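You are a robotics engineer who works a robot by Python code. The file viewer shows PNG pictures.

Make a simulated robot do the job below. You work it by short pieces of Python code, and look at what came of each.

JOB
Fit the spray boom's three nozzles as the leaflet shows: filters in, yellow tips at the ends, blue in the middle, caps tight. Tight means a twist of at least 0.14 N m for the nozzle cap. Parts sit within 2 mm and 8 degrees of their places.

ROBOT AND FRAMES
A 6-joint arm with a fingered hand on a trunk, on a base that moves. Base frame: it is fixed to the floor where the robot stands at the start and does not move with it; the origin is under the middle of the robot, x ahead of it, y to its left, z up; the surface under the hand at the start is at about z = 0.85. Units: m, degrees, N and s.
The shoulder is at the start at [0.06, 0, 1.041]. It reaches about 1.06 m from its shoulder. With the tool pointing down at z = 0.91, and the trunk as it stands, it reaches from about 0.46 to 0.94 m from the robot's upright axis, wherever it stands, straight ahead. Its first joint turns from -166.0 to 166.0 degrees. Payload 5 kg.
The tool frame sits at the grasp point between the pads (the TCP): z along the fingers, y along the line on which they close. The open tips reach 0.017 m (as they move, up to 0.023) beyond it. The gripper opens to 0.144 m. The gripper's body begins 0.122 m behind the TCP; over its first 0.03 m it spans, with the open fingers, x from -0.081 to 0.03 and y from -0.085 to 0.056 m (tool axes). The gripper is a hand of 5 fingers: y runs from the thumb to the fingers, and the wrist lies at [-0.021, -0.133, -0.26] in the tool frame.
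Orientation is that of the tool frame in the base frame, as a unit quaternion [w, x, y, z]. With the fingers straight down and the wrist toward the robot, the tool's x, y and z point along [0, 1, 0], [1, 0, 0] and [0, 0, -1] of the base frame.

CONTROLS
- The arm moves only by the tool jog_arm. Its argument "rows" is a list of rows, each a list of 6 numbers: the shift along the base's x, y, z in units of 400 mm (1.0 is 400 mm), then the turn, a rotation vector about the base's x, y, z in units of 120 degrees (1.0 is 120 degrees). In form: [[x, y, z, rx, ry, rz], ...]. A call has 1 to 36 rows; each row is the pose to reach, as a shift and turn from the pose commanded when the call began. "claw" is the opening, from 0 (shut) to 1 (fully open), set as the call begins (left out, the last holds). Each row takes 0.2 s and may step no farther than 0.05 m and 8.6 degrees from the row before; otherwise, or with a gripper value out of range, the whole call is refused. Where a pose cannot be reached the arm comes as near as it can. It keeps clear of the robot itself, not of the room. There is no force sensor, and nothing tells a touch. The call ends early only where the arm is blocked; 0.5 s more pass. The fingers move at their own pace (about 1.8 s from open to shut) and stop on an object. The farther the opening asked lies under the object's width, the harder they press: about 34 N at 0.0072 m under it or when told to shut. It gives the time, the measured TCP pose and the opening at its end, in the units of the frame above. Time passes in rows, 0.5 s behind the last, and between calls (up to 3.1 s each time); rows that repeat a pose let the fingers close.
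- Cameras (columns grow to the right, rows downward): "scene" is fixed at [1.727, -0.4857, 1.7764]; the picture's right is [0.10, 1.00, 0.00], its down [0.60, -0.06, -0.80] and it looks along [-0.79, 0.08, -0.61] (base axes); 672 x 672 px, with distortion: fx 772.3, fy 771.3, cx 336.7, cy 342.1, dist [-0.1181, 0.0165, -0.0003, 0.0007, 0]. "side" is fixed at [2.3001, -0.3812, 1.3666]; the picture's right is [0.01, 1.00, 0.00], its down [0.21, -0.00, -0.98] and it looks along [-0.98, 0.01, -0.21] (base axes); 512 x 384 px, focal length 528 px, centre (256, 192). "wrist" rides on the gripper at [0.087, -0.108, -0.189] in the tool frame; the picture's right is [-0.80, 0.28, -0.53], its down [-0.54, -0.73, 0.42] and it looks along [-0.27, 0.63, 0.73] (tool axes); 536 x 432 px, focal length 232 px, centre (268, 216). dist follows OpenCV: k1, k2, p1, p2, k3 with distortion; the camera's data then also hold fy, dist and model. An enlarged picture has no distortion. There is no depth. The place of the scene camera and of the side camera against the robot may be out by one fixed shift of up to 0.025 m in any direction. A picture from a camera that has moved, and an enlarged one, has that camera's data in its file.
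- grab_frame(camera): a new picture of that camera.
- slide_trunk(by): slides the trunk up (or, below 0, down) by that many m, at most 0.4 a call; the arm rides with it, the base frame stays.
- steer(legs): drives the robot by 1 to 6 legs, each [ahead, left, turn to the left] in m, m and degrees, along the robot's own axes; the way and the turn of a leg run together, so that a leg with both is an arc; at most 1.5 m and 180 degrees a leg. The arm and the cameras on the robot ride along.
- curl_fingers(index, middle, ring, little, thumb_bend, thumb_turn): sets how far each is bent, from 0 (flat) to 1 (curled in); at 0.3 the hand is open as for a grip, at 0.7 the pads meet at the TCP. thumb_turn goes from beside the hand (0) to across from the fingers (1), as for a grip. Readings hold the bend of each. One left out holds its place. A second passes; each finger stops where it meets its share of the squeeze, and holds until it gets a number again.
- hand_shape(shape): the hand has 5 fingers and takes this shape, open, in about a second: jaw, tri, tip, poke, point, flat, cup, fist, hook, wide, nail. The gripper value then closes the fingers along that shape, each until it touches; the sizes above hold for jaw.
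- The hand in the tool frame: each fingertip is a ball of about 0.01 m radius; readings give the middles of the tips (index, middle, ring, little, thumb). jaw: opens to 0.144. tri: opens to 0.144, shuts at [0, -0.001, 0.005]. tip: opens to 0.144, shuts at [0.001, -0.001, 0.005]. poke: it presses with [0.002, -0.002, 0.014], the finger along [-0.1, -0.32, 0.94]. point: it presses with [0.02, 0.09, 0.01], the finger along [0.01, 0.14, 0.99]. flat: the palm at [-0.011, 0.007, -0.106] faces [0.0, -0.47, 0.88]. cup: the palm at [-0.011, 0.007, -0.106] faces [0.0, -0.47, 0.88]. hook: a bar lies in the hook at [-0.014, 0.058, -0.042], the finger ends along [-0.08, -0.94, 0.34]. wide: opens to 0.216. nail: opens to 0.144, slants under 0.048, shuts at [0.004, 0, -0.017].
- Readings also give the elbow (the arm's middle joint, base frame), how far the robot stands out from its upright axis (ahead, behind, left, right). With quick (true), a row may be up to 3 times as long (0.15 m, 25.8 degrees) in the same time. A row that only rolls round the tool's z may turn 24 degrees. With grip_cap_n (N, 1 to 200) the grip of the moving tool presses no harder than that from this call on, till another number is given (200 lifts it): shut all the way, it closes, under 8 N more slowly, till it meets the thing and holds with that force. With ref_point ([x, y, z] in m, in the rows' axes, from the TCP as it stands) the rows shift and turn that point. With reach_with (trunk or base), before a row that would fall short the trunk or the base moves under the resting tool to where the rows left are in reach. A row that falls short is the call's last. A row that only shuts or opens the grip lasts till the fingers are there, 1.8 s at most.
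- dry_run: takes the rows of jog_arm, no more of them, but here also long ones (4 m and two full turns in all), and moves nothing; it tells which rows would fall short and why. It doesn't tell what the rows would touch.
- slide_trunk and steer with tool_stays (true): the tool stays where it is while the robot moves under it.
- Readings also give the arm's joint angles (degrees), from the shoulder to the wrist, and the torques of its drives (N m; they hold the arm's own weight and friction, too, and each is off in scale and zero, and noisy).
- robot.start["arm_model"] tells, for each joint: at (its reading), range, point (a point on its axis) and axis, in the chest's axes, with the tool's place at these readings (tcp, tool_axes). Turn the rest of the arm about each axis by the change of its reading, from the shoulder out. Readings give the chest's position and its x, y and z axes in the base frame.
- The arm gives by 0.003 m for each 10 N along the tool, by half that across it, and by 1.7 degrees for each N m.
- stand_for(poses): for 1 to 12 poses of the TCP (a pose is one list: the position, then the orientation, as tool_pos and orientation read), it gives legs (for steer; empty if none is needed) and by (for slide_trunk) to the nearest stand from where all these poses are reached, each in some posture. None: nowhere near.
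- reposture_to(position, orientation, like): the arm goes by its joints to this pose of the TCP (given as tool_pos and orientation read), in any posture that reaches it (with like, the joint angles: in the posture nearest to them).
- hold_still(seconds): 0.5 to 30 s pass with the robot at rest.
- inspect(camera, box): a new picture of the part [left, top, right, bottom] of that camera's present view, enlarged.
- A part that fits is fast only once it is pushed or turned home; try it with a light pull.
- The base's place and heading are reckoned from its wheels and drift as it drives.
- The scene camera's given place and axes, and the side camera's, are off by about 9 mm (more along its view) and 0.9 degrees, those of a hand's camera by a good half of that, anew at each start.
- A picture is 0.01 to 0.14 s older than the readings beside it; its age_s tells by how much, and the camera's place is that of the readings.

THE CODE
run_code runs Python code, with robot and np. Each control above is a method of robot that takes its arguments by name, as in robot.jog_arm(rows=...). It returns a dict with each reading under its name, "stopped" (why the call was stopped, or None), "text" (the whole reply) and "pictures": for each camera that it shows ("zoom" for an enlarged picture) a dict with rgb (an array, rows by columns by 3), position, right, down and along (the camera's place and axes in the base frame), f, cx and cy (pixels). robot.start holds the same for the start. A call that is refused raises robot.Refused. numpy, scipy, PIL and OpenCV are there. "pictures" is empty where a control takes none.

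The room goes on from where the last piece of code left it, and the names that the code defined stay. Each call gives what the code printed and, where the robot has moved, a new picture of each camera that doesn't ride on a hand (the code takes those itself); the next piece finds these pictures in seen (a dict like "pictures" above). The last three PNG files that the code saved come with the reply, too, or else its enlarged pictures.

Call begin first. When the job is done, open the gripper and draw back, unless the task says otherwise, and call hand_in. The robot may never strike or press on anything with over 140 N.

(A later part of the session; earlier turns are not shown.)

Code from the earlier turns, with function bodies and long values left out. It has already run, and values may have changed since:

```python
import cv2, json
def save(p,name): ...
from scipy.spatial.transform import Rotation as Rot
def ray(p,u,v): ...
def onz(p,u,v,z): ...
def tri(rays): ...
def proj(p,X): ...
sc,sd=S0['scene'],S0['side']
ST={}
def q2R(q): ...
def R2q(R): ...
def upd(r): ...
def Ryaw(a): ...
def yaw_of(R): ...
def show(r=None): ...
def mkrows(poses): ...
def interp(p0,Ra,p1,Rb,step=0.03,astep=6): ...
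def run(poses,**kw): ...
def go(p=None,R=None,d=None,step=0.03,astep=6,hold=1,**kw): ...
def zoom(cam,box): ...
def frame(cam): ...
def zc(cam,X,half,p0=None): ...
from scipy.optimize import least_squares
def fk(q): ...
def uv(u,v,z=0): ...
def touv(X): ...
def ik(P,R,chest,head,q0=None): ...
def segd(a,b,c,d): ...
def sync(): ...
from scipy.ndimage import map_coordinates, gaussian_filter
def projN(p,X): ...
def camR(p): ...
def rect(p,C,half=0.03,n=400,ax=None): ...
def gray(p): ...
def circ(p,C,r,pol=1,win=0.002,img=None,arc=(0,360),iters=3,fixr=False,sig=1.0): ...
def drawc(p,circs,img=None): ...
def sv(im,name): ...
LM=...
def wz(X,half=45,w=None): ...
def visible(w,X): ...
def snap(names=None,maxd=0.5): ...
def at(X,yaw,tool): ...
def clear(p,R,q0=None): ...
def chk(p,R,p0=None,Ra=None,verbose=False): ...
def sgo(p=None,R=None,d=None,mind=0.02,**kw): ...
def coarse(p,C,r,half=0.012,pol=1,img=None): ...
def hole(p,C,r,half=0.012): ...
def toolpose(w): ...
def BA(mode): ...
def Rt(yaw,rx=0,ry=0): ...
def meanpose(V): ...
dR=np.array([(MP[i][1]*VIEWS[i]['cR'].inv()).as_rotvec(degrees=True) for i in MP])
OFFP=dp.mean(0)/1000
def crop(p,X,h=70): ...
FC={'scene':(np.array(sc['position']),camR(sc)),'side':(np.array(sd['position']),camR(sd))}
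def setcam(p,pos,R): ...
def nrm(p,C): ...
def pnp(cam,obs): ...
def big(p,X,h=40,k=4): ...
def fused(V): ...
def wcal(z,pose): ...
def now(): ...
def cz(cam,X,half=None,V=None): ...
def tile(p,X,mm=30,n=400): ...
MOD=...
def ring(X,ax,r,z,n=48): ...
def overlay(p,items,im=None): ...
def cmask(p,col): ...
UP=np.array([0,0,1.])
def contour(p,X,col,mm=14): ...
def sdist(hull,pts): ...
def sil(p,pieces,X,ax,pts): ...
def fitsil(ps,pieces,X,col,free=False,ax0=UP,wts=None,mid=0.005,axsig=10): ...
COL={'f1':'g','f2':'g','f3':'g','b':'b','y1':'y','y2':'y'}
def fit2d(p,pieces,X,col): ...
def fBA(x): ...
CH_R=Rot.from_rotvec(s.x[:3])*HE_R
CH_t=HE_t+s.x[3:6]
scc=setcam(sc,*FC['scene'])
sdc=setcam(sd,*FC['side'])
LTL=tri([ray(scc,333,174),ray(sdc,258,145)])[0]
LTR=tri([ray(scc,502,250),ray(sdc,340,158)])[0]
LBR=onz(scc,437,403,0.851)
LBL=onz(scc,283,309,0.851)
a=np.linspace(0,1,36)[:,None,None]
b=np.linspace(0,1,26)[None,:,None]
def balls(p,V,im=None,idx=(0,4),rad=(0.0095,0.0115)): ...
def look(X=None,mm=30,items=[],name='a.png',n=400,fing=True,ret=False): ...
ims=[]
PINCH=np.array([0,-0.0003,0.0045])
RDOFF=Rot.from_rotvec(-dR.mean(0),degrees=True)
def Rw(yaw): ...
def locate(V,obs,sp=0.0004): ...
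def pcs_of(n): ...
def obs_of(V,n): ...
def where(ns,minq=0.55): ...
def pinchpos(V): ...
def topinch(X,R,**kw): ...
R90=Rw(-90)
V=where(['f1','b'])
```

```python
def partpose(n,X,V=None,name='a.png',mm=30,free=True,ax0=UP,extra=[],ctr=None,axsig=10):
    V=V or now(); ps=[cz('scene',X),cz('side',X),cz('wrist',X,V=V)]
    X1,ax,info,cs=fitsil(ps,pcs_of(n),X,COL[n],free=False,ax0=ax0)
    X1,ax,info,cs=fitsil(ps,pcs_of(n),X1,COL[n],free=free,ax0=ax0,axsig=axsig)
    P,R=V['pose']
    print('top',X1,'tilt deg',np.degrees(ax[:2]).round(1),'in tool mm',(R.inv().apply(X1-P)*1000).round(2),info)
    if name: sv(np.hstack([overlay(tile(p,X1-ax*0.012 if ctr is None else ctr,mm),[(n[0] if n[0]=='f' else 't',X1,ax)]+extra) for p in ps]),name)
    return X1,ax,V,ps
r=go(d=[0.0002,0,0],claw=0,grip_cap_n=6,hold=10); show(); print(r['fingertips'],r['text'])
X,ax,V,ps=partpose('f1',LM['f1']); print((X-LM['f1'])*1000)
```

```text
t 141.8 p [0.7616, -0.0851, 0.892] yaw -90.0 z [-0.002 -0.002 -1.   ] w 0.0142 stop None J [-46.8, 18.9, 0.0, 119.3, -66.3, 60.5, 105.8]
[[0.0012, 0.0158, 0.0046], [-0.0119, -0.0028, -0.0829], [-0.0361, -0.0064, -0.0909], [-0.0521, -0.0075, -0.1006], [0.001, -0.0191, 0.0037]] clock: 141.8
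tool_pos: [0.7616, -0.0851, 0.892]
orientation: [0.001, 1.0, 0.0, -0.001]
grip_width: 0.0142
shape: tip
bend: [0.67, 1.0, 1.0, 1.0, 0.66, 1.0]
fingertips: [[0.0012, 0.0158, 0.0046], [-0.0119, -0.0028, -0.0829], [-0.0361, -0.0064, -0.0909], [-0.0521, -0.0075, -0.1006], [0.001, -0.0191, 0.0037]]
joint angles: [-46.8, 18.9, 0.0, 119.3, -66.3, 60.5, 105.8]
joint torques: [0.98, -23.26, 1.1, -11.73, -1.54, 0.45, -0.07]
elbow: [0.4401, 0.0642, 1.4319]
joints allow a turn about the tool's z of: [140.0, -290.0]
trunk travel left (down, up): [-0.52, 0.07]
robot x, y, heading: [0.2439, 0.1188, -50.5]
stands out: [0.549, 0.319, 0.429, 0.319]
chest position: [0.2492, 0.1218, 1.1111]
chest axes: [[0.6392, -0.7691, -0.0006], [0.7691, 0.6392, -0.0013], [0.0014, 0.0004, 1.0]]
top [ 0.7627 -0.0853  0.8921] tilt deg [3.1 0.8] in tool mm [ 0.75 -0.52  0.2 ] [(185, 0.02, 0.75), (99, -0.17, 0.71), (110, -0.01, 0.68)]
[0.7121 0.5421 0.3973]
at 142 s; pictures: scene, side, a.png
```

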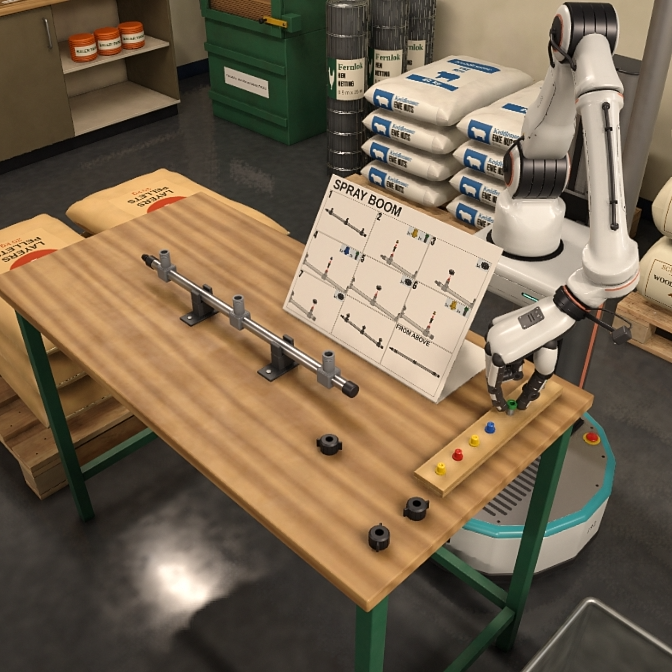

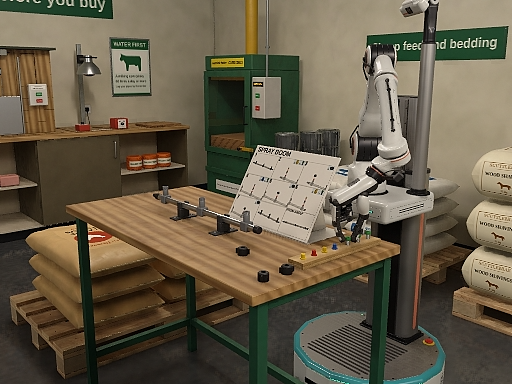

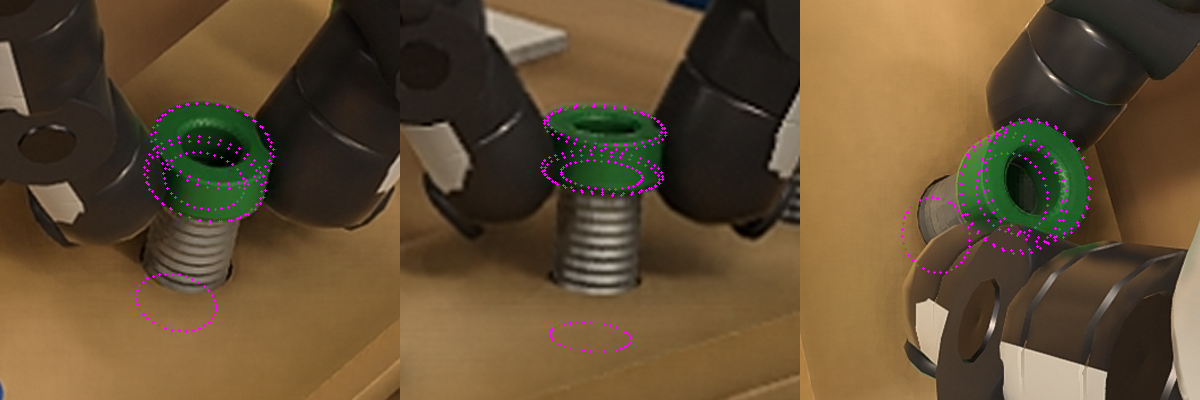

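```python
go(d=[0,0,0.012],step=0.003,hold=0)
go(d=[0,0,0.028],step=0.007,hold=3); show(); print(ST['r']['fingertips'])
X,ax,V,ps=partpose('f1',X+[0,0,0.04])
sv(np.hstack([tile(p,X-ax*0.014,25)['rgb'] for p in ps]),'b.png')
```

```text
t 145.0 p [0.7619, -0.0863, 0.9314] yaw -90.0 z [-0.002 -0.002 -1.   ] w 0.0142 stop None J [-46.8, 14.7, 0.0, 118.1, -64.6, 64.8, 99.4]
[[0.0012, 0.0158, 0.0046], [-0.0119, -0.0028, -0.0829], [-0.0361, -0.0064, -0.0909], [-0.0521, -0.0075, -0.1006], [0.001, -0.0191, 0.0037]]
top [ 0.7634 -0.0853  0.9315] tilt deg [4.  1.8] in tool mm [ 1.31 -0.68  0.37] [(190, 0.03, 0.74), (100, -0.13, 0.76), (110, -0.05, 0.58)]
at 145 s; pictures: scene, side, a.png, b.png
```

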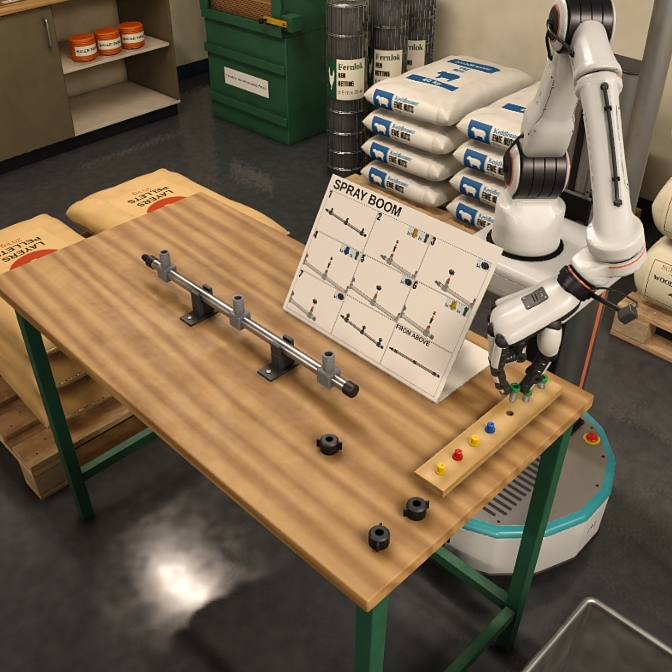

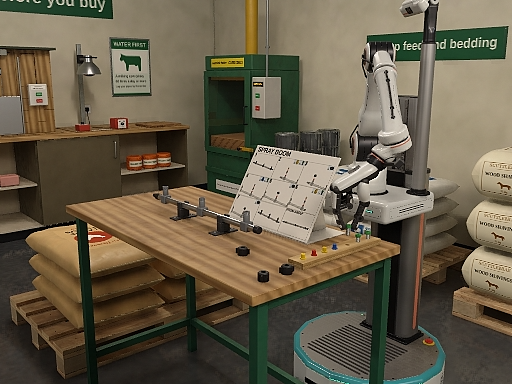

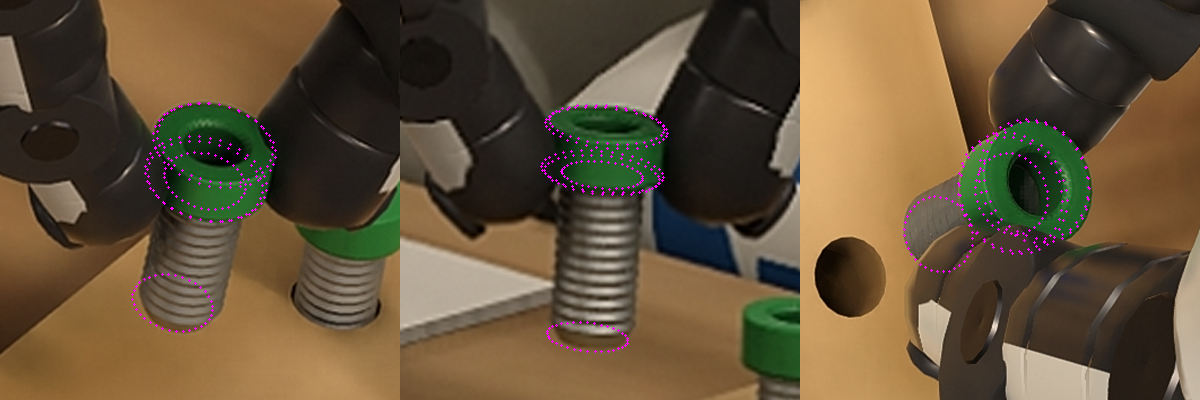

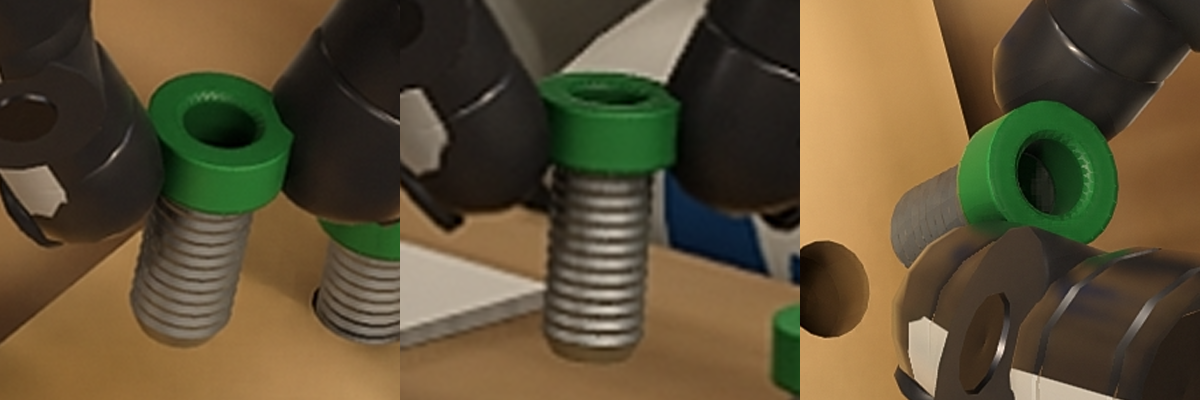

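```python
MOD['f'][1]=[(0.006,-0.008),(0.006,-0.0328),(0.005,-0.034)]
def satimg(p):
    a=p['rgb'].astype(float); return gaussian_filter((a[...,0]-a[...,2])/(a[...,0]+a[...,2]+10),0.8)
def edgepts(p,piece,X,ax,img,win=1.5,thr=0.08,zmax=-0.012,pol=1):
    k=p['f']/((X-p['position'])@p['along'])/1000
    q=np.vstack([projN(p,ring(X,ax,r,z)) for r,z in piece]); h=q[cv2.convexHull(q.astype(np.float32),returnPoints=False)[:,0]]
    L=np.r_[0,np.cumsum(np.linalg.norm(np.diff(np.vstack([h,h[:1]]),axis=0),axis=1))]; hh=np.vstack([h,h[:1]])
    t=np.linspace(0,L[-1],120,endpoint=False); P=np.stack([np.interp(t,L,hh[:,0]),np.interp(t,L,hh[:,1])],1)
    T=np.roll(P,-1,0)-np.roll(P,1,0); T/=np.linalg.norm(T,axis=1,keepdims=True); N=np.stack([T[:,1],-T[:,0]],1)
    if np.mean(np.sum((P-P.mean(0))*N,1))<0: N=-N
    a0=projN(p,X+ax*zmax); a1=projN(p,X+ax*(zmax-0.01)); keep=(P-a0)@(a1-a0)>0
    P,N=P[keep],N[keep]; s=np.linspace(-win,win,41)*k
    Q=P[:,None]+N[:,None]*s[None,:,None]
    v=map_coordinates(img,[Q[...,1]-.5,Q[...,0]-.5],order=1,mode='nearest'); dv=np.gradient(v,axis=1)/(2*win/40)
    dv=np.abs(dv) if pol==0 else dv*pol
    j=dv.argmax(1); ok=(dv.max(1)>thr)&(j>1)&(j<39)
    return Q[np.arange(len(P)),j][ok],k
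def fitfilter(ps,X,ax):
    cs=[contour(p,X-0.004*ax,'g') for p in ps]; ims=[satimg(p) for p in ps]
    x=np.r_[X,ax[:2]/50]
    for win in (2,1,0.7):
        ax=np.r_[x[3:]*50,1];ax/=np.linalg.norm(ax)
        es=[edgepts(p,MOD['f'][1],x[:3],ax,im,win,thr=0.15) for p,im in zip(ps,ims)]
        def f(x):
            ax=np.r_[x[3:]*50,1]
            return np.concatenate([sil(p,MOD['f'][:1],x[:3],ax,c)/k for p,(c,k) in zip(ps,cs) if len(c)]+[1.5*sil(p,MOD['f'][1:],x[:3],ax,c)/k for p,(c,k) in zip(ps,es) if len(c)])
        x=least_squares(f,x,x_scale=1e-3,loss='cauchy',f_scale=0.2).x
    ax=np.r_[x[3:]*50,1];ax/=np.linalg.norm(ax)
    print('filter top',x[:3],'tilt',np.degrees(ax[:2]).round(1),[(len(c),round(float(np.median(np.abs(sil(p,MOD['f'][1:],x[:3],ax,c)/k))),2)) if len(c) else None for p,(c,k) in zip(ps,es)])
    return x[:3],ax
X,ax=fitfilter(ps,X,ax)
sv(np.hstack([overlay(tile(p,X-ax*0.014,25),[('f',X,ax)]) for p in ps]),'a.png')
def intool(V,X,ax,ps,n):
    # refine the tool pose so that the wrist view agrees with the fixed cameras
    P,R=V['pose']; return R.inv().apply(X-P),R.inv().apply(ax)
HX,HA=intool(V,X,ax,ps,'f1'); print(HX,HA)
```

```text
filter top [ 0.7635 -0.0854  0.9316] tilt [ 4.1 -0.4] [(70, 0.11), (2, 0.56), (20, 0.36)]
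[ 0.0014 -0.0006  0.0003] [ 0.0704  0.0086 -0.9975]
at 145 s; pictures: a.png
```

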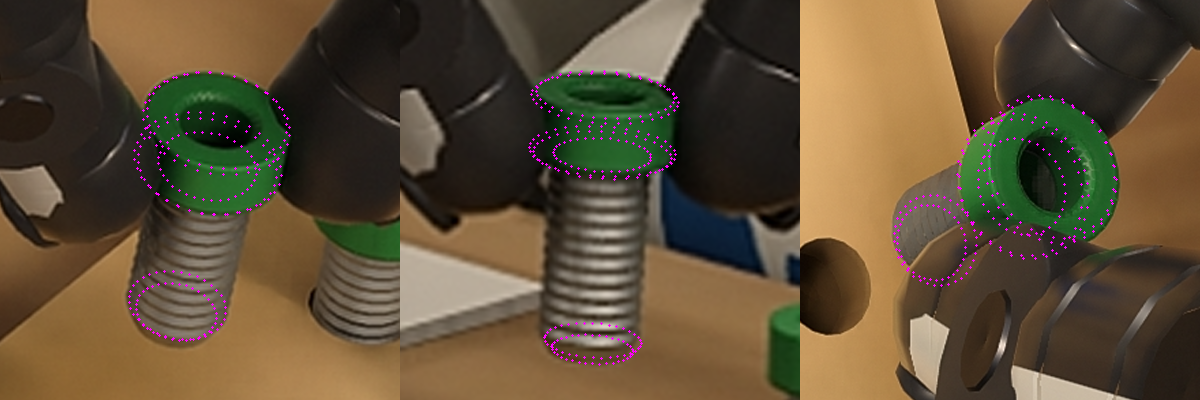

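```python
def sidepts(p,X,ax,r,z0,z1,img,win,thr,pol=1,n=30):
    k=p['f']/((X-p['position'])@p['along'])/1000; out=[]
    e=np.cross(ax,X-p['position']); e/=np.linalg.norm(e)
    zs=np.linspace(z0,z1,n); s=np.linspace(-win,win,41)/1000
    for sg in (1,-1):
        Q=projN(p,X+zs[:,None,None]*ax+sg*(r+s)[None,:,None]*e)
        v=map_coordinates(img,[Q[...,1]-.5,Q[...,0]-.5],order=1,mode='nearest'); dv=np.gradient(v,axis=1)/(2*win/40)
        dv=np.abs(dv) if pol==0 else dv*pol
        j=dv.argmax(1); ok=(dv.max(1)>thr)&(j>1)&(j<39); out.append(Q[np.arange(n),j][ok])
    return np.vstack(out),k
def linedist(p,X,ax,pts):
    D=(pts[:,:1]-p['cx'])/p['f']*p['right']+(pts[:,1:]-p['cy'])/p['f']*p['down']+p['along']
    N=np.cross(D,ax); N/=np.linalg.norm(N,axis=1,keepdims=True); return np.abs(N@(X-p['position']))
def fitfilter(ps,X,ax,name='a.png',extra=[]):
    cs=[contour(p,X-0.004*ax,'g') for p in ps]; ims=[satimg(p) for p in ps]
    x=np.r_[X,ax[:2]/50]
    for win in (2,1.2,0.9):
        ax=np.r_[x[3:]*50,1];ax/=np.linalg.norm(ax)
        es=[sidepts(p,x[:3],ax,0.006,-0.015,-0.032,im,win,0.1) for p,im in zip(ps,ims)]
        def f(x):
            ax=np.r_[x[3:]*50,1]
            return np.concatenate([sil(p,MOD['f'][:1],x[:3],ax,c)/k for p,(c,k) in zip(ps,cs) if len(c)]+[2*(linedist(p,x[:3],ax,c)-0.006)*1000 for p,(c,k) in zip(ps,es) if len(c)])
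        x=least_squares(f,x,x_scale=1e-3,loss='cauchy',f_scale=0.25).x
    ax=np.r_[x[3:]*50,1];ax/=np.linalg.norm(ax)
    print('filter top',x[:3],'tilt',np.degrees(ax[:2]).round(1),[(len(c),round(float(np.median(linedist(p,x[:3],ax,c)*1000-6)),2)) if len(c) else None for p,(c,k) in zip(ps,es)])
    if name: sv(np.hstack([overlay(tile(p,x[:3]-ax*0.016,28),[('f',x[:3],ax)]+extra) for p in ps]),name)
    return x[:3],ax
X,ax=fitfilter(ps,X,ax)
HX,HA=intool(V,X,ax,ps,'f1'); print(HX,HA)
sgo(uv(0.55,0.58,0.97)); sgo(uv(0.56,0.77,1.02)); sgo(uv(0.0,0.77,1.03),step=0.025); sgo(LM['n1']+[0.0,0.03,0.075],step=0.02,hold=3)
V=now(); P,R=V['pose']; X=P+R.apply(HX); ax=R.apply(HA); ps=[cz('scene',X),cz('side',X),cz('wrist',X,V=V)]
X,ax=fitfilter(ps,X,ax,'b.png'); print(intool(V,X,ax,ps,'f1')); show()
```

```text
filter top [ 0.7634 -0.0853  0.9316] tilt [1.8 0.7] [(53, -0.04), (27, -0.41), (41, -0.01)]
[ 0.0013 -0.0006  0.0002] [ 0.0294 -0.0114 -0.9995]
filter top [ 0.2773 -0.6861  1.0217] tilt [ 0.5 -2.5] [(60, -0.29), (57, 0.17), (12, -0.41)]
(array([0.001 , 0.0008, 0.0011]), array([ 0.0085,  0.041 , -0.9991]))
t 156.8 p [0.2762, -0.6852, 1.0229] yaw -90.0 z [ 0.     0.002 -1.   ] w 0.0127 stop None J [42.5, 33.3, 0.0, 76.3, -6.9, 38.8, -14.9]
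at 157 s; pictures: scene, side, a.png, b.png
```

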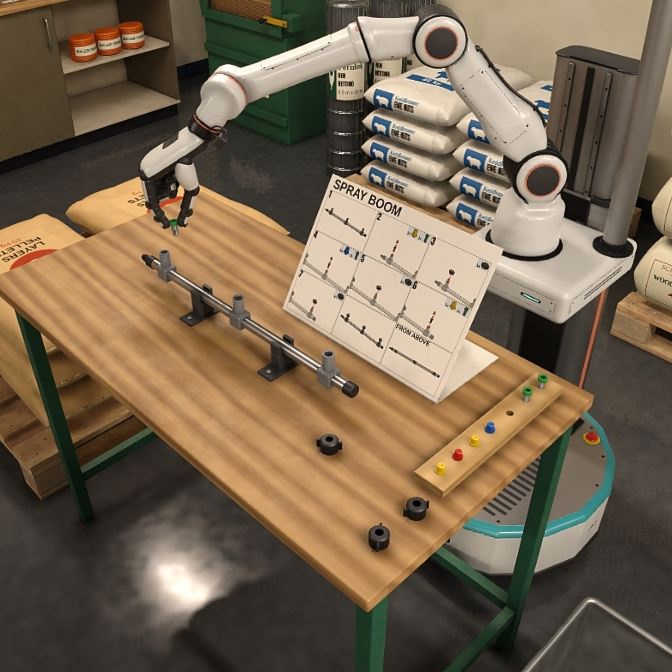

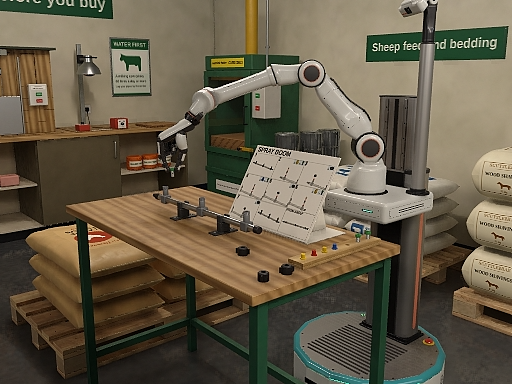

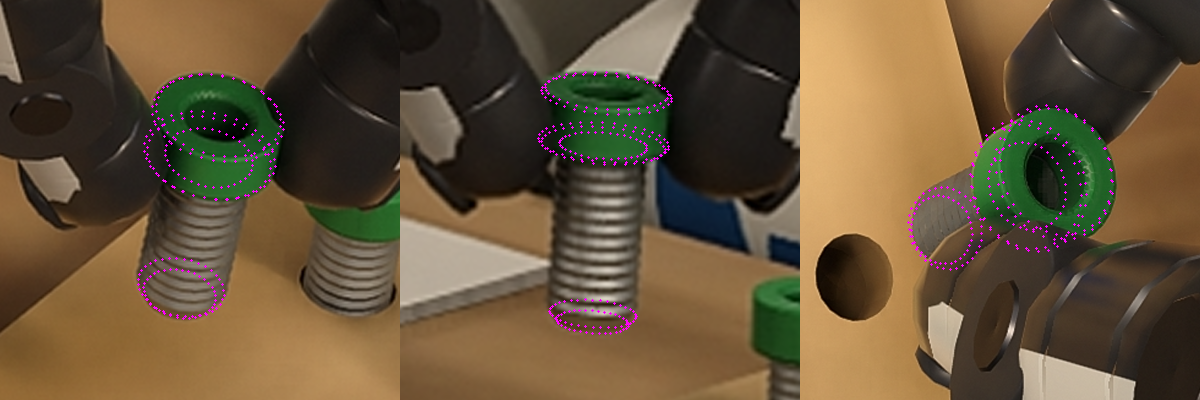

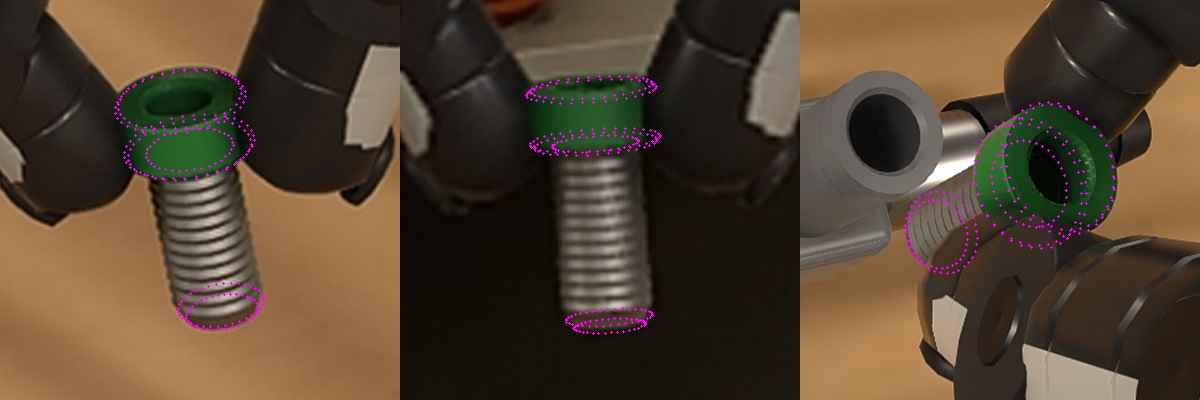

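```python
def heldfilter(noz,name='a.png',X=None,ax=None):
    global HX,HA
    V=where([noz]) if noz else now(); P,R=V['pose']
    if X is None: X=P+R.apply(HX); ax=R.apply(HA)
    ps=[cz('scene',X),cz('side',X),cz('wrist',X,V=V)]
    X,ax=fitfilter(ps,X,ax,name); HX,HA=intool(V,X,ax,ps,'f'); print(' in tool',HX*1000,np.degrees(HA[:2]).round(1),'w',ST['r']['grip_width'])
    return X,ax,V,ps
print(ST['r']['fingertips'])
X,ax,V,ps=heldfilter('n1')
r=upd(robot.hold_still(seconds=3)); print(r['fingertips'])
X,ax,V,ps=heldfilter('n1','b.png')
sv(np.hstack([tile(p,X-ax*0.016,28)['rgb'] for p in ps]),'c.png')
```

```text
[[0.0007, 0.0162, 0.0055], [-0.0119, -0.0028, -0.0829], [-0.0362, -0.0063, -0.0932], [-0.0521, -0.0075, -0.1006], [0.0013, -0.0166, 0.0042]]
n1 q 1.00; corr [-0.2129 -0.4964  0.3193]
filter top [ 0.277  -0.6865  1.0216] tilt [ 2.2 -3.1] [(57, -0.31), (58, 0.21), (4, 0.06)]
 in tool [0.9384 0.7131 1.6183] [2.2 3. ] w 0.0127
[[0.0007, 0.0162, 0.0055], [-0.0119, -0.0028, -0.0829], [-0.0362, -0.0063, -0.0932], [-0.0521, -0.0075, -0.1006], [0.0013, -0.0166, 0.0042]]
n1 q 1.00; corr [-0.2112 -0.4657  0.304 ]
filter top [ 0.2771 -0.6865  1.0215] tilt [ 1.5 -3.3] [(58, -0.27), (60, 0.11), (8, -0.5)]
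 in tool [0.8667 0.7496 1.7169] [1.5 3.2] w 0.0127
at 160 s; pictures: scene, side, a.png, b.png, c.png
```

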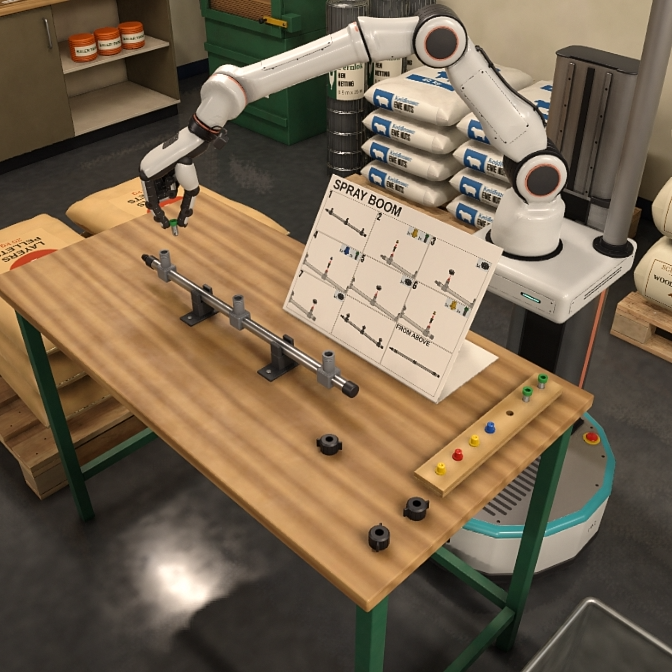

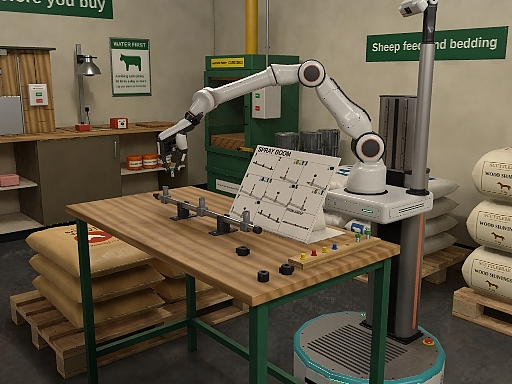

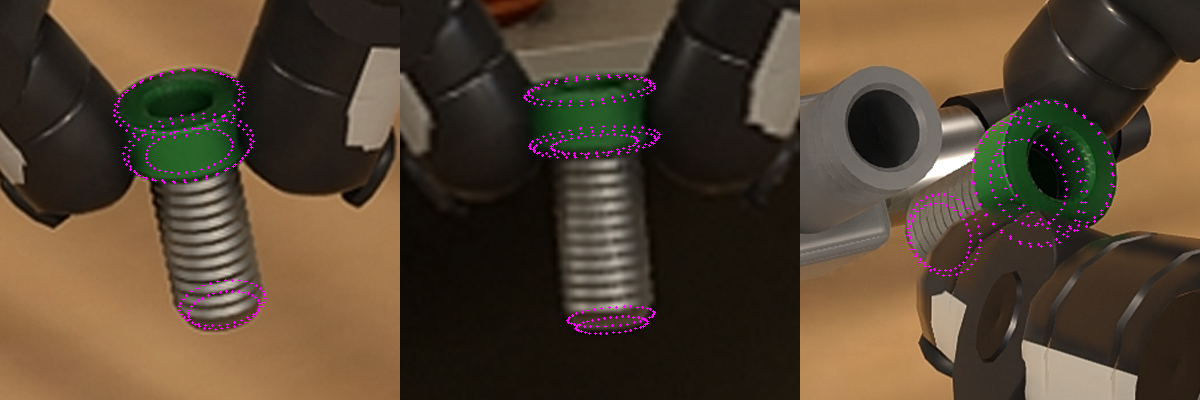

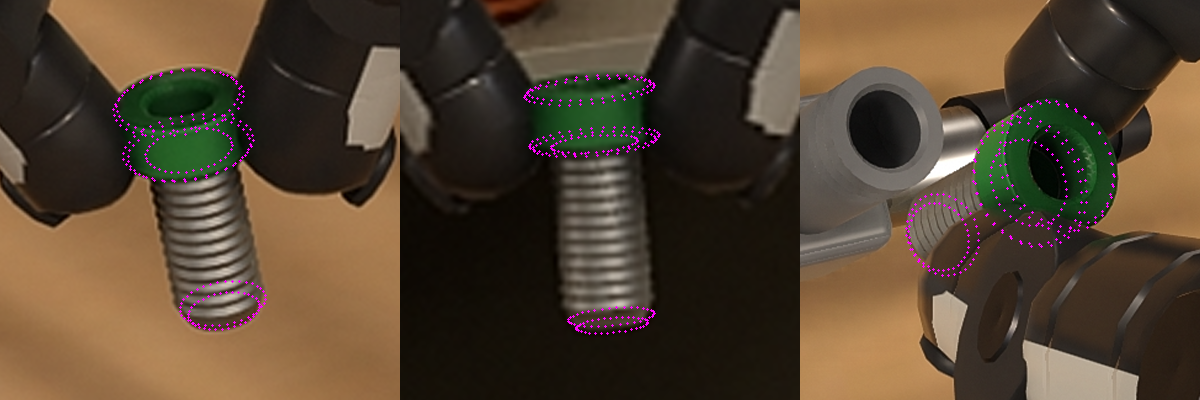

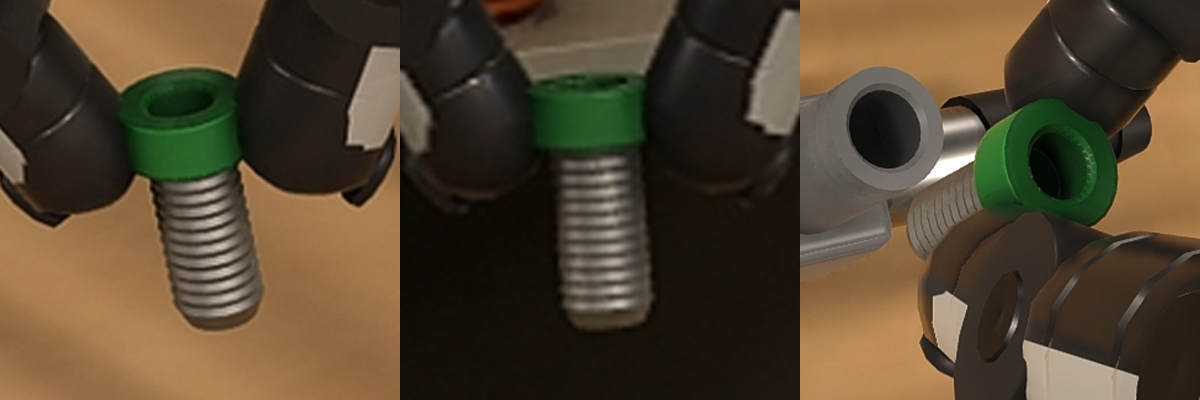

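```python
def align(V,X,ax,Xt,frac=1.0,**kw):
    # move so that the part's top centre X goes to Xt and its axis becomes vertical
    c=np.cross(ax,UP); dRr=Rot.from_rotvec(c*frac)
    P,R=V['pose']; Pn=np.array(Xt)-dRr.apply(X-P)
    return go(ST['cp']+(Pn-P),dRr*ST['cR'],**kw)
NT={n:LM[n]+[0,0,0.0012] for n in ['n1','n2','n3']}
align(V,X,ax,NT['n1']+[0,0,0.034+0.005],step=0.01,astep=1.5,hold=3)
X,ax,V,ps=heldfilter('n1',None)
print('bottom-nozzle',(X-0.034*ax-NT['n1'])*1000)
sv(np.vstack([np.hstack([overlay(tile(p,X-ax*0.024,32),[('f',X,ax),('n',NT['n1'],UP)]) for p in ps]),np.hstack([tile(p,X-ax*0.024,32)['rgb'] for p in ps])]),'a.png')
```

```text
n1 q 0.53; corr [0. 0. 0.]
filter top [ 0.2779 -0.7129  0.9884] tilt [-0.7  1.8] [(58, -0.4), (59, 0.1), (27, 0.01)]
 in tool [ 0.7879 -0.43    1.296 ] [0.9 1.2] w 0.0139
bottom-nozzle [0.6912 0.9328 5.2159]
at 162 s; pictures: scene, side, a.png
```

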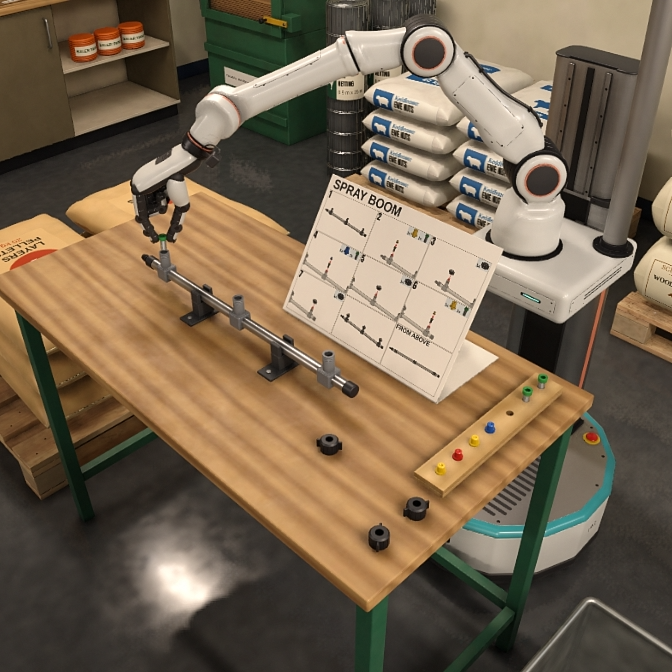

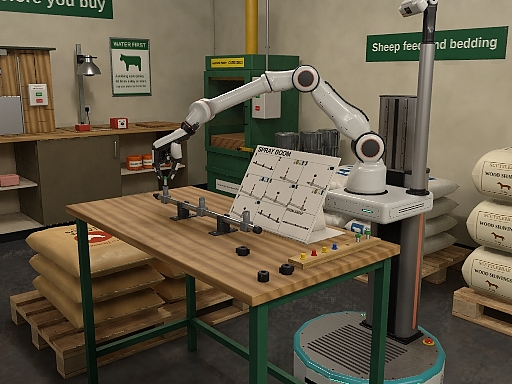

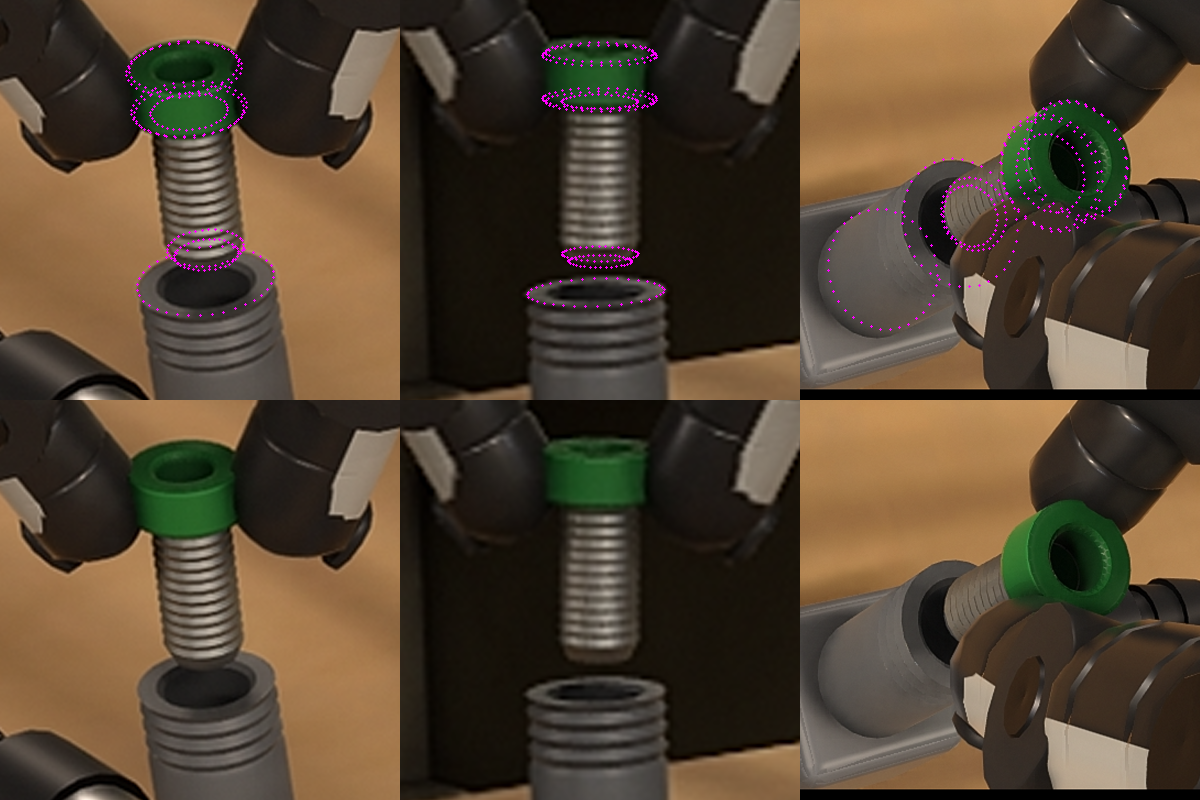

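```python
align(V,X,ax,NT['n1']+[0,0,0.034+0.003],frac=0.7,step=0.01,astep=1,hold=1)
go(d=[0,0,-0.009],step=0.002,hold=2)
def fview(noz,name='a.png'):
    X,ax,V,ps=heldfilter(None,None)
    print('top-nozzle',(X-NT[noz])*1000,'bottom',(X-0.034*ax-NT[noz])*1000)
    c=(X+NT[noz])/2
    sv(np.vstack([np.hstack([overlay(tile(p,c,30),[('f',X,ax),('n',NT[noz],UP)]) for p in ps]),np.hstack([tile(p,c,30)['rgb'] for p in ps])]),name)
    return X,ax,V,ps
X,ax,V,ps=fview('n1'); show()
```

```text
filter top [ 0.2782 -0.7152  0.9773] tilt [-0.6  1.2] [(35, -0.26), (30, 0.06), (28, 0.03)]
 in tool [ 0.9845 -0.8     0.6247] [0.6 0.6] w 0.0138
top-nozzle [ 0.6739 -0.2866 28.1456] bottom [ 1.055  -1.0166 -5.8444]
t 164.5 p [0.2775, -0.7159, 0.9777] yaw -89.9 z [ 0.022  -0.03   -0.9993] w 0.0138 stop None J [42.9, 39.5, 0.0, 73.5, -2.1, 32.8, -15.7]
at 165 s; pictures: scene, side, a.png
```

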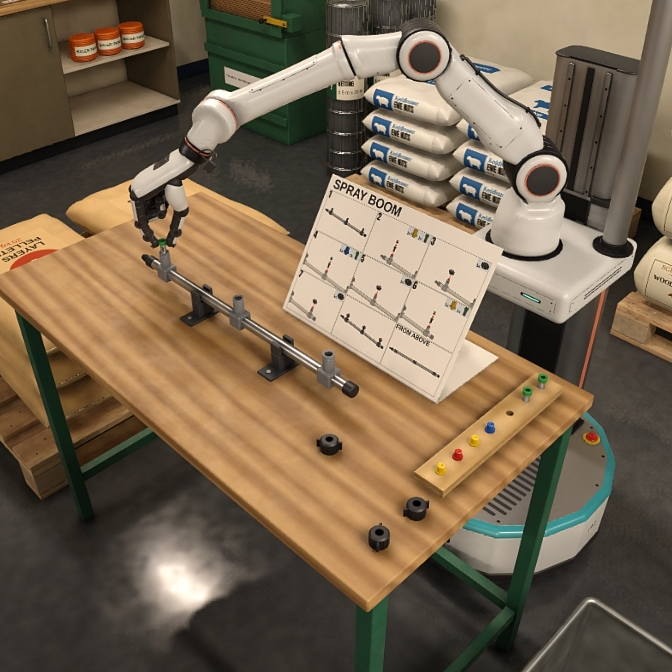

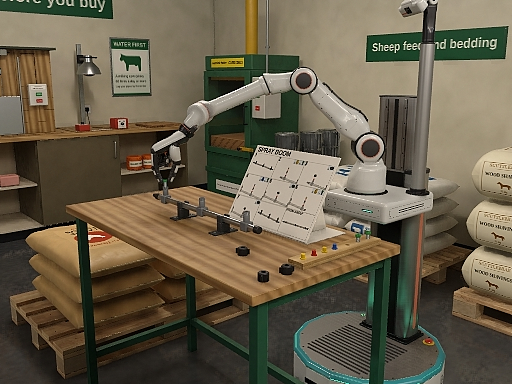

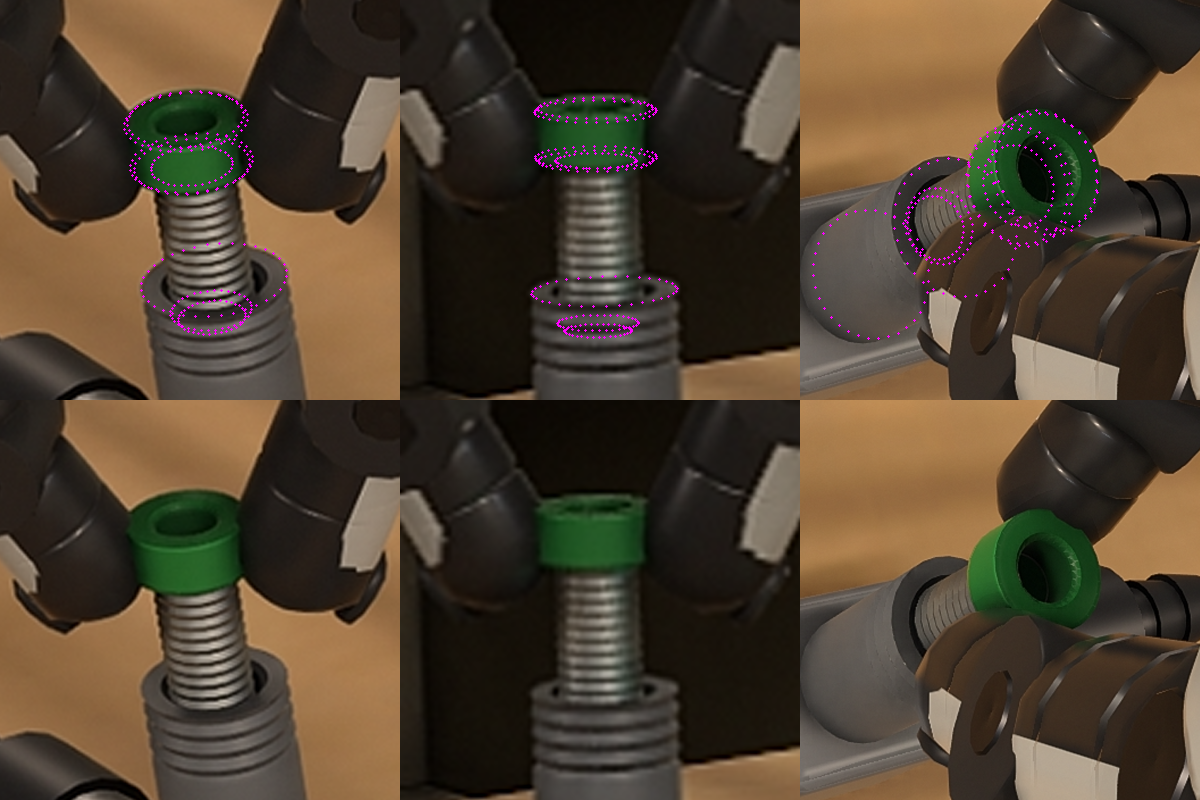

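```python
go(d=[-0.0005,0.0005,-0.004],step=0.002,hold=0)
go(d=[0,0,-0.013],step=0.0025,hold=2)
X,ax,V,ps=fview('n1'); show()
```

```text
filter top [ 0.2783 -0.7144  0.9611] tilt [1.8 3.6] [None, None, (12, -0.12)]
 in tool [ 1.1894 -0.582   0.498 ] [ 3.  -1.8] w 0.0139
top-nozzle [ 0.7311  0.5578 11.8909] bottom [ -0.3081  -1.5853 -22.0256]
t 167.1 p [0.2775, -0.7149, 0.9619] yaw -89.9 z [ 0.022  -0.032  -0.9992] w 0.0139 stop None J [42.9, 40.3, 0.0, 74.5, -1.1, 30.6, -15.6]
at 167 s; pictures: scene, side, a.png
```

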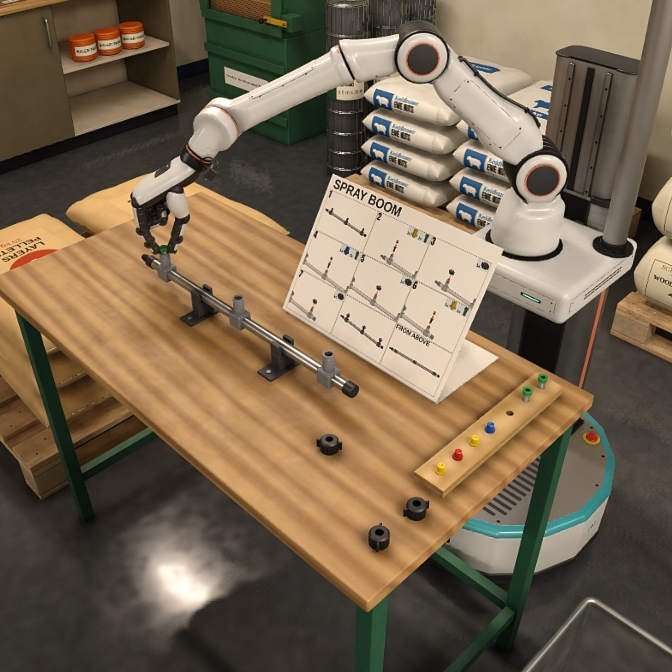

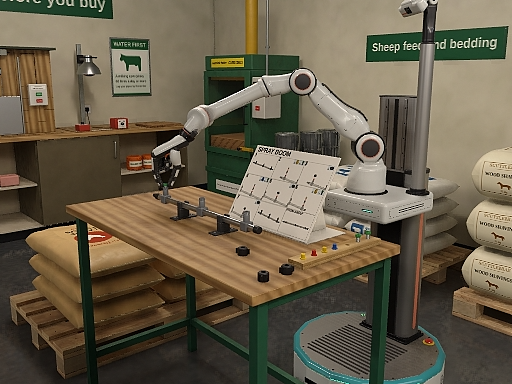

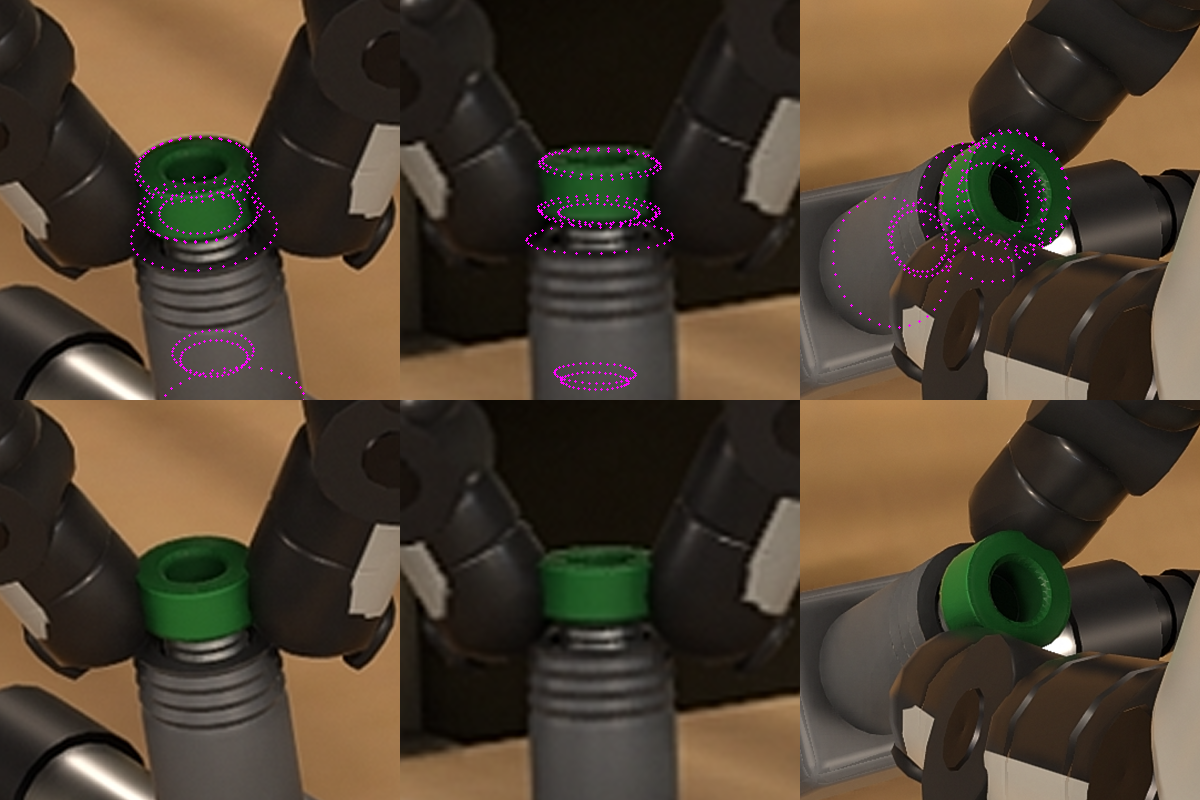

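```python
go(claw=0.028/0.144+0.005,hold=5); show()
go(d=[0,0,0.03],R=R90,step=0.01,hold=3)
def seatview(n,noz,dz,name='a.png'):
    V=now(); X0=NT[noz]+[0,0,dz]
    X,ax,V,ps=partpose(n,X0,V=V,name=None); print('top-nozzle',(X-NT[noz])*1000)
    c=NT[noz]+[0,0,0.005]
    sv(np.vstack([np.hstack([overlay(tile(p,c,25),[(pcs_of(n),X,ax)]) for p in ps]),np.hstack([tile(p,c,25)['rgb'] for p in ps])]),name)
    return X,ax,V,ps
X,ax,V,ps=seatview('f1','n1',0.008)
```

```text
t 169.3 p [0.2774, -0.7149, 0.962] yaw -89.9 z [ 0.022  -0.032  -0.9992] w 0.028 stop None J [42.9, 40.3, 0.0, 74.5, -1.1, 30.6, -15.6]
top [ 0.2783 -0.7148  0.9568] tilt deg [4.7 0.7] in tool mm [ 1.99 -0.61 34.34] [(147, -0.05, 0.95), (81, 0.12, 0.37), (101, 0.01, 0.44)]
top-nozzle [0.7246 0.1557 7.5754]
at 171 s; pictures: scene, side, a.png
```

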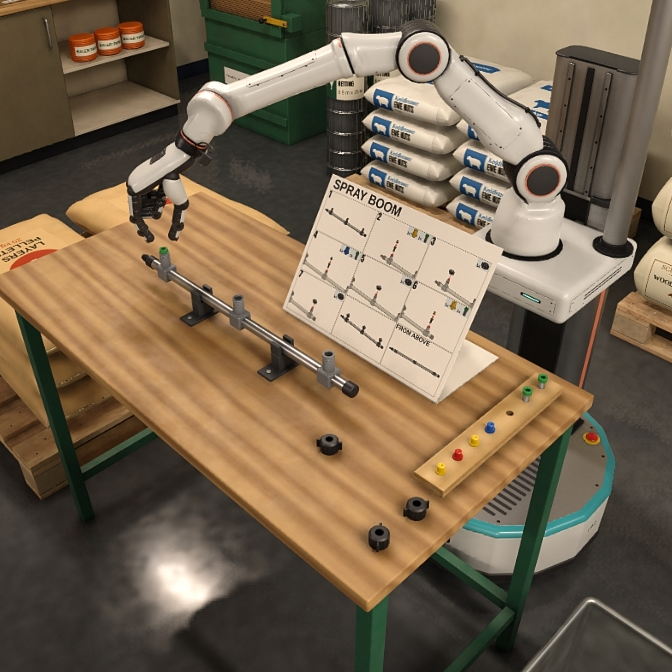

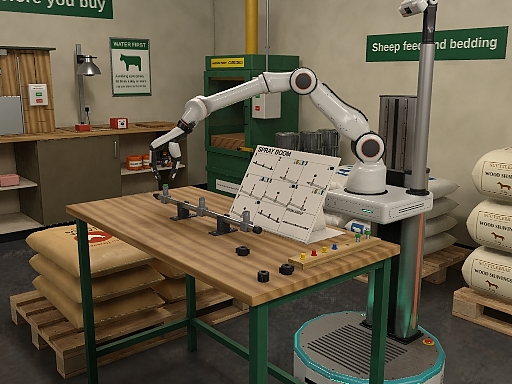

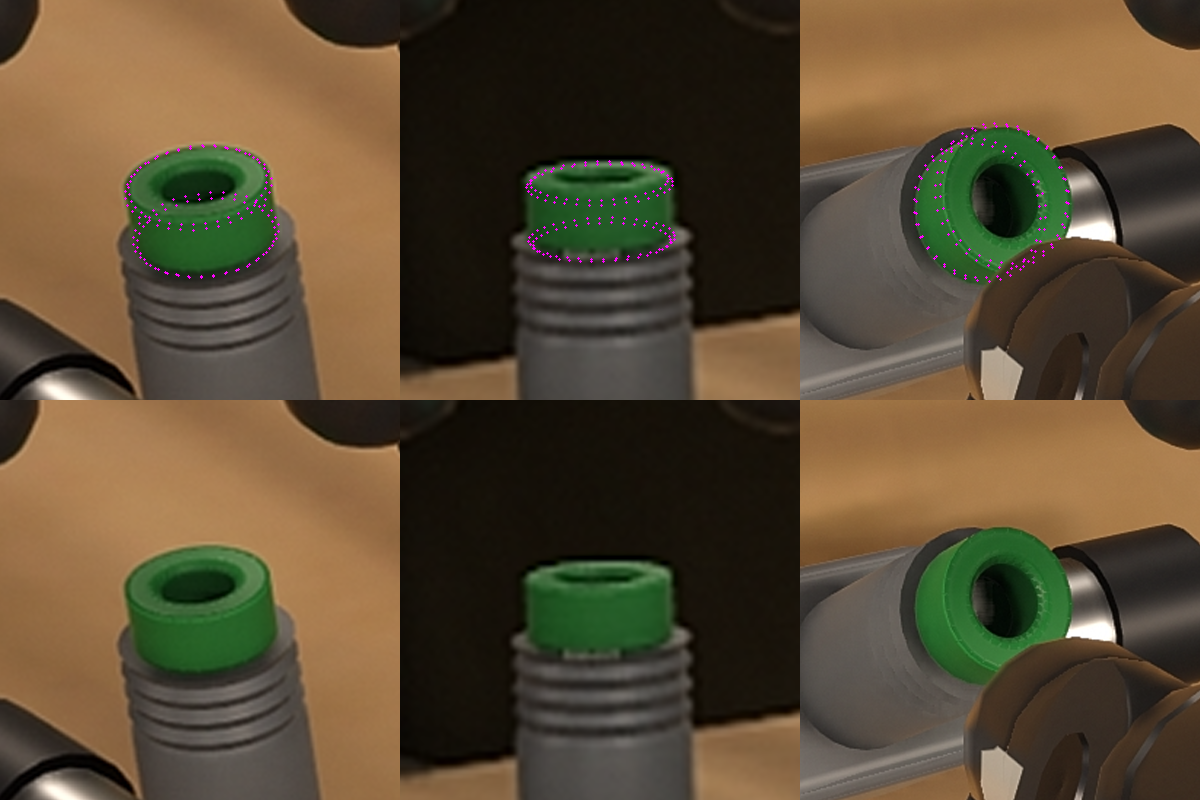

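```python
FT={'n1':X.copy()}
PINCH=np.array([0.0004,-0.0003,0.0045])
def totray(n,h=0.018):
    sgo(p=[ST['cp'][0],ST['cp'][1],1.03]); sgo(uv(touv(ST['cp'])[0],0.77,1.03),R90); sgo(uv(0.55,0.77,1.03),step=0.04)
    t=touv(LM[n]); sgo(uv(0.55,t[1],0.96)); topinch(LM[n]+[0,0,h],R90,step=0.015,hold=3)
go(claw=0.022/0.144+0.005,hold=1)
totray('y2')
V=where(['y2','y1']); e=pinchpos(V)-LM['y2']; print(e*1000)
go(d=[-e[0]*0.7,-e[1]*0.7,-e[2]+0.001],step=0.006,hold=3)
V=where(['y2','y1']); e=pinchpos(V)-LM['y2']; print(e*1000); show()
look(LM['y2']-[0,0,0.004]);
```

```text
y2 q 0.75; y1 q 0.74; corr [ 0.0997 -0.3789 -0.0165]
[-0.6409 -0.9123 17.8234]
y2 q 0.76; y1 q 0.74; corr [-0.2153 -0.6273  0.5541]
[-0.4752 -0.1057  1.5696]
t 183.3 p [0.8271, -0.1667, 0.8876] yaw -90.0 z [ 0.  0. -1.] w 0.0243 stop None J [-38.4, 28.8, 0.0, 104.4, -65.6, 58.9, 96.5]
at 183 s; pictures: scene, side, a.png
```

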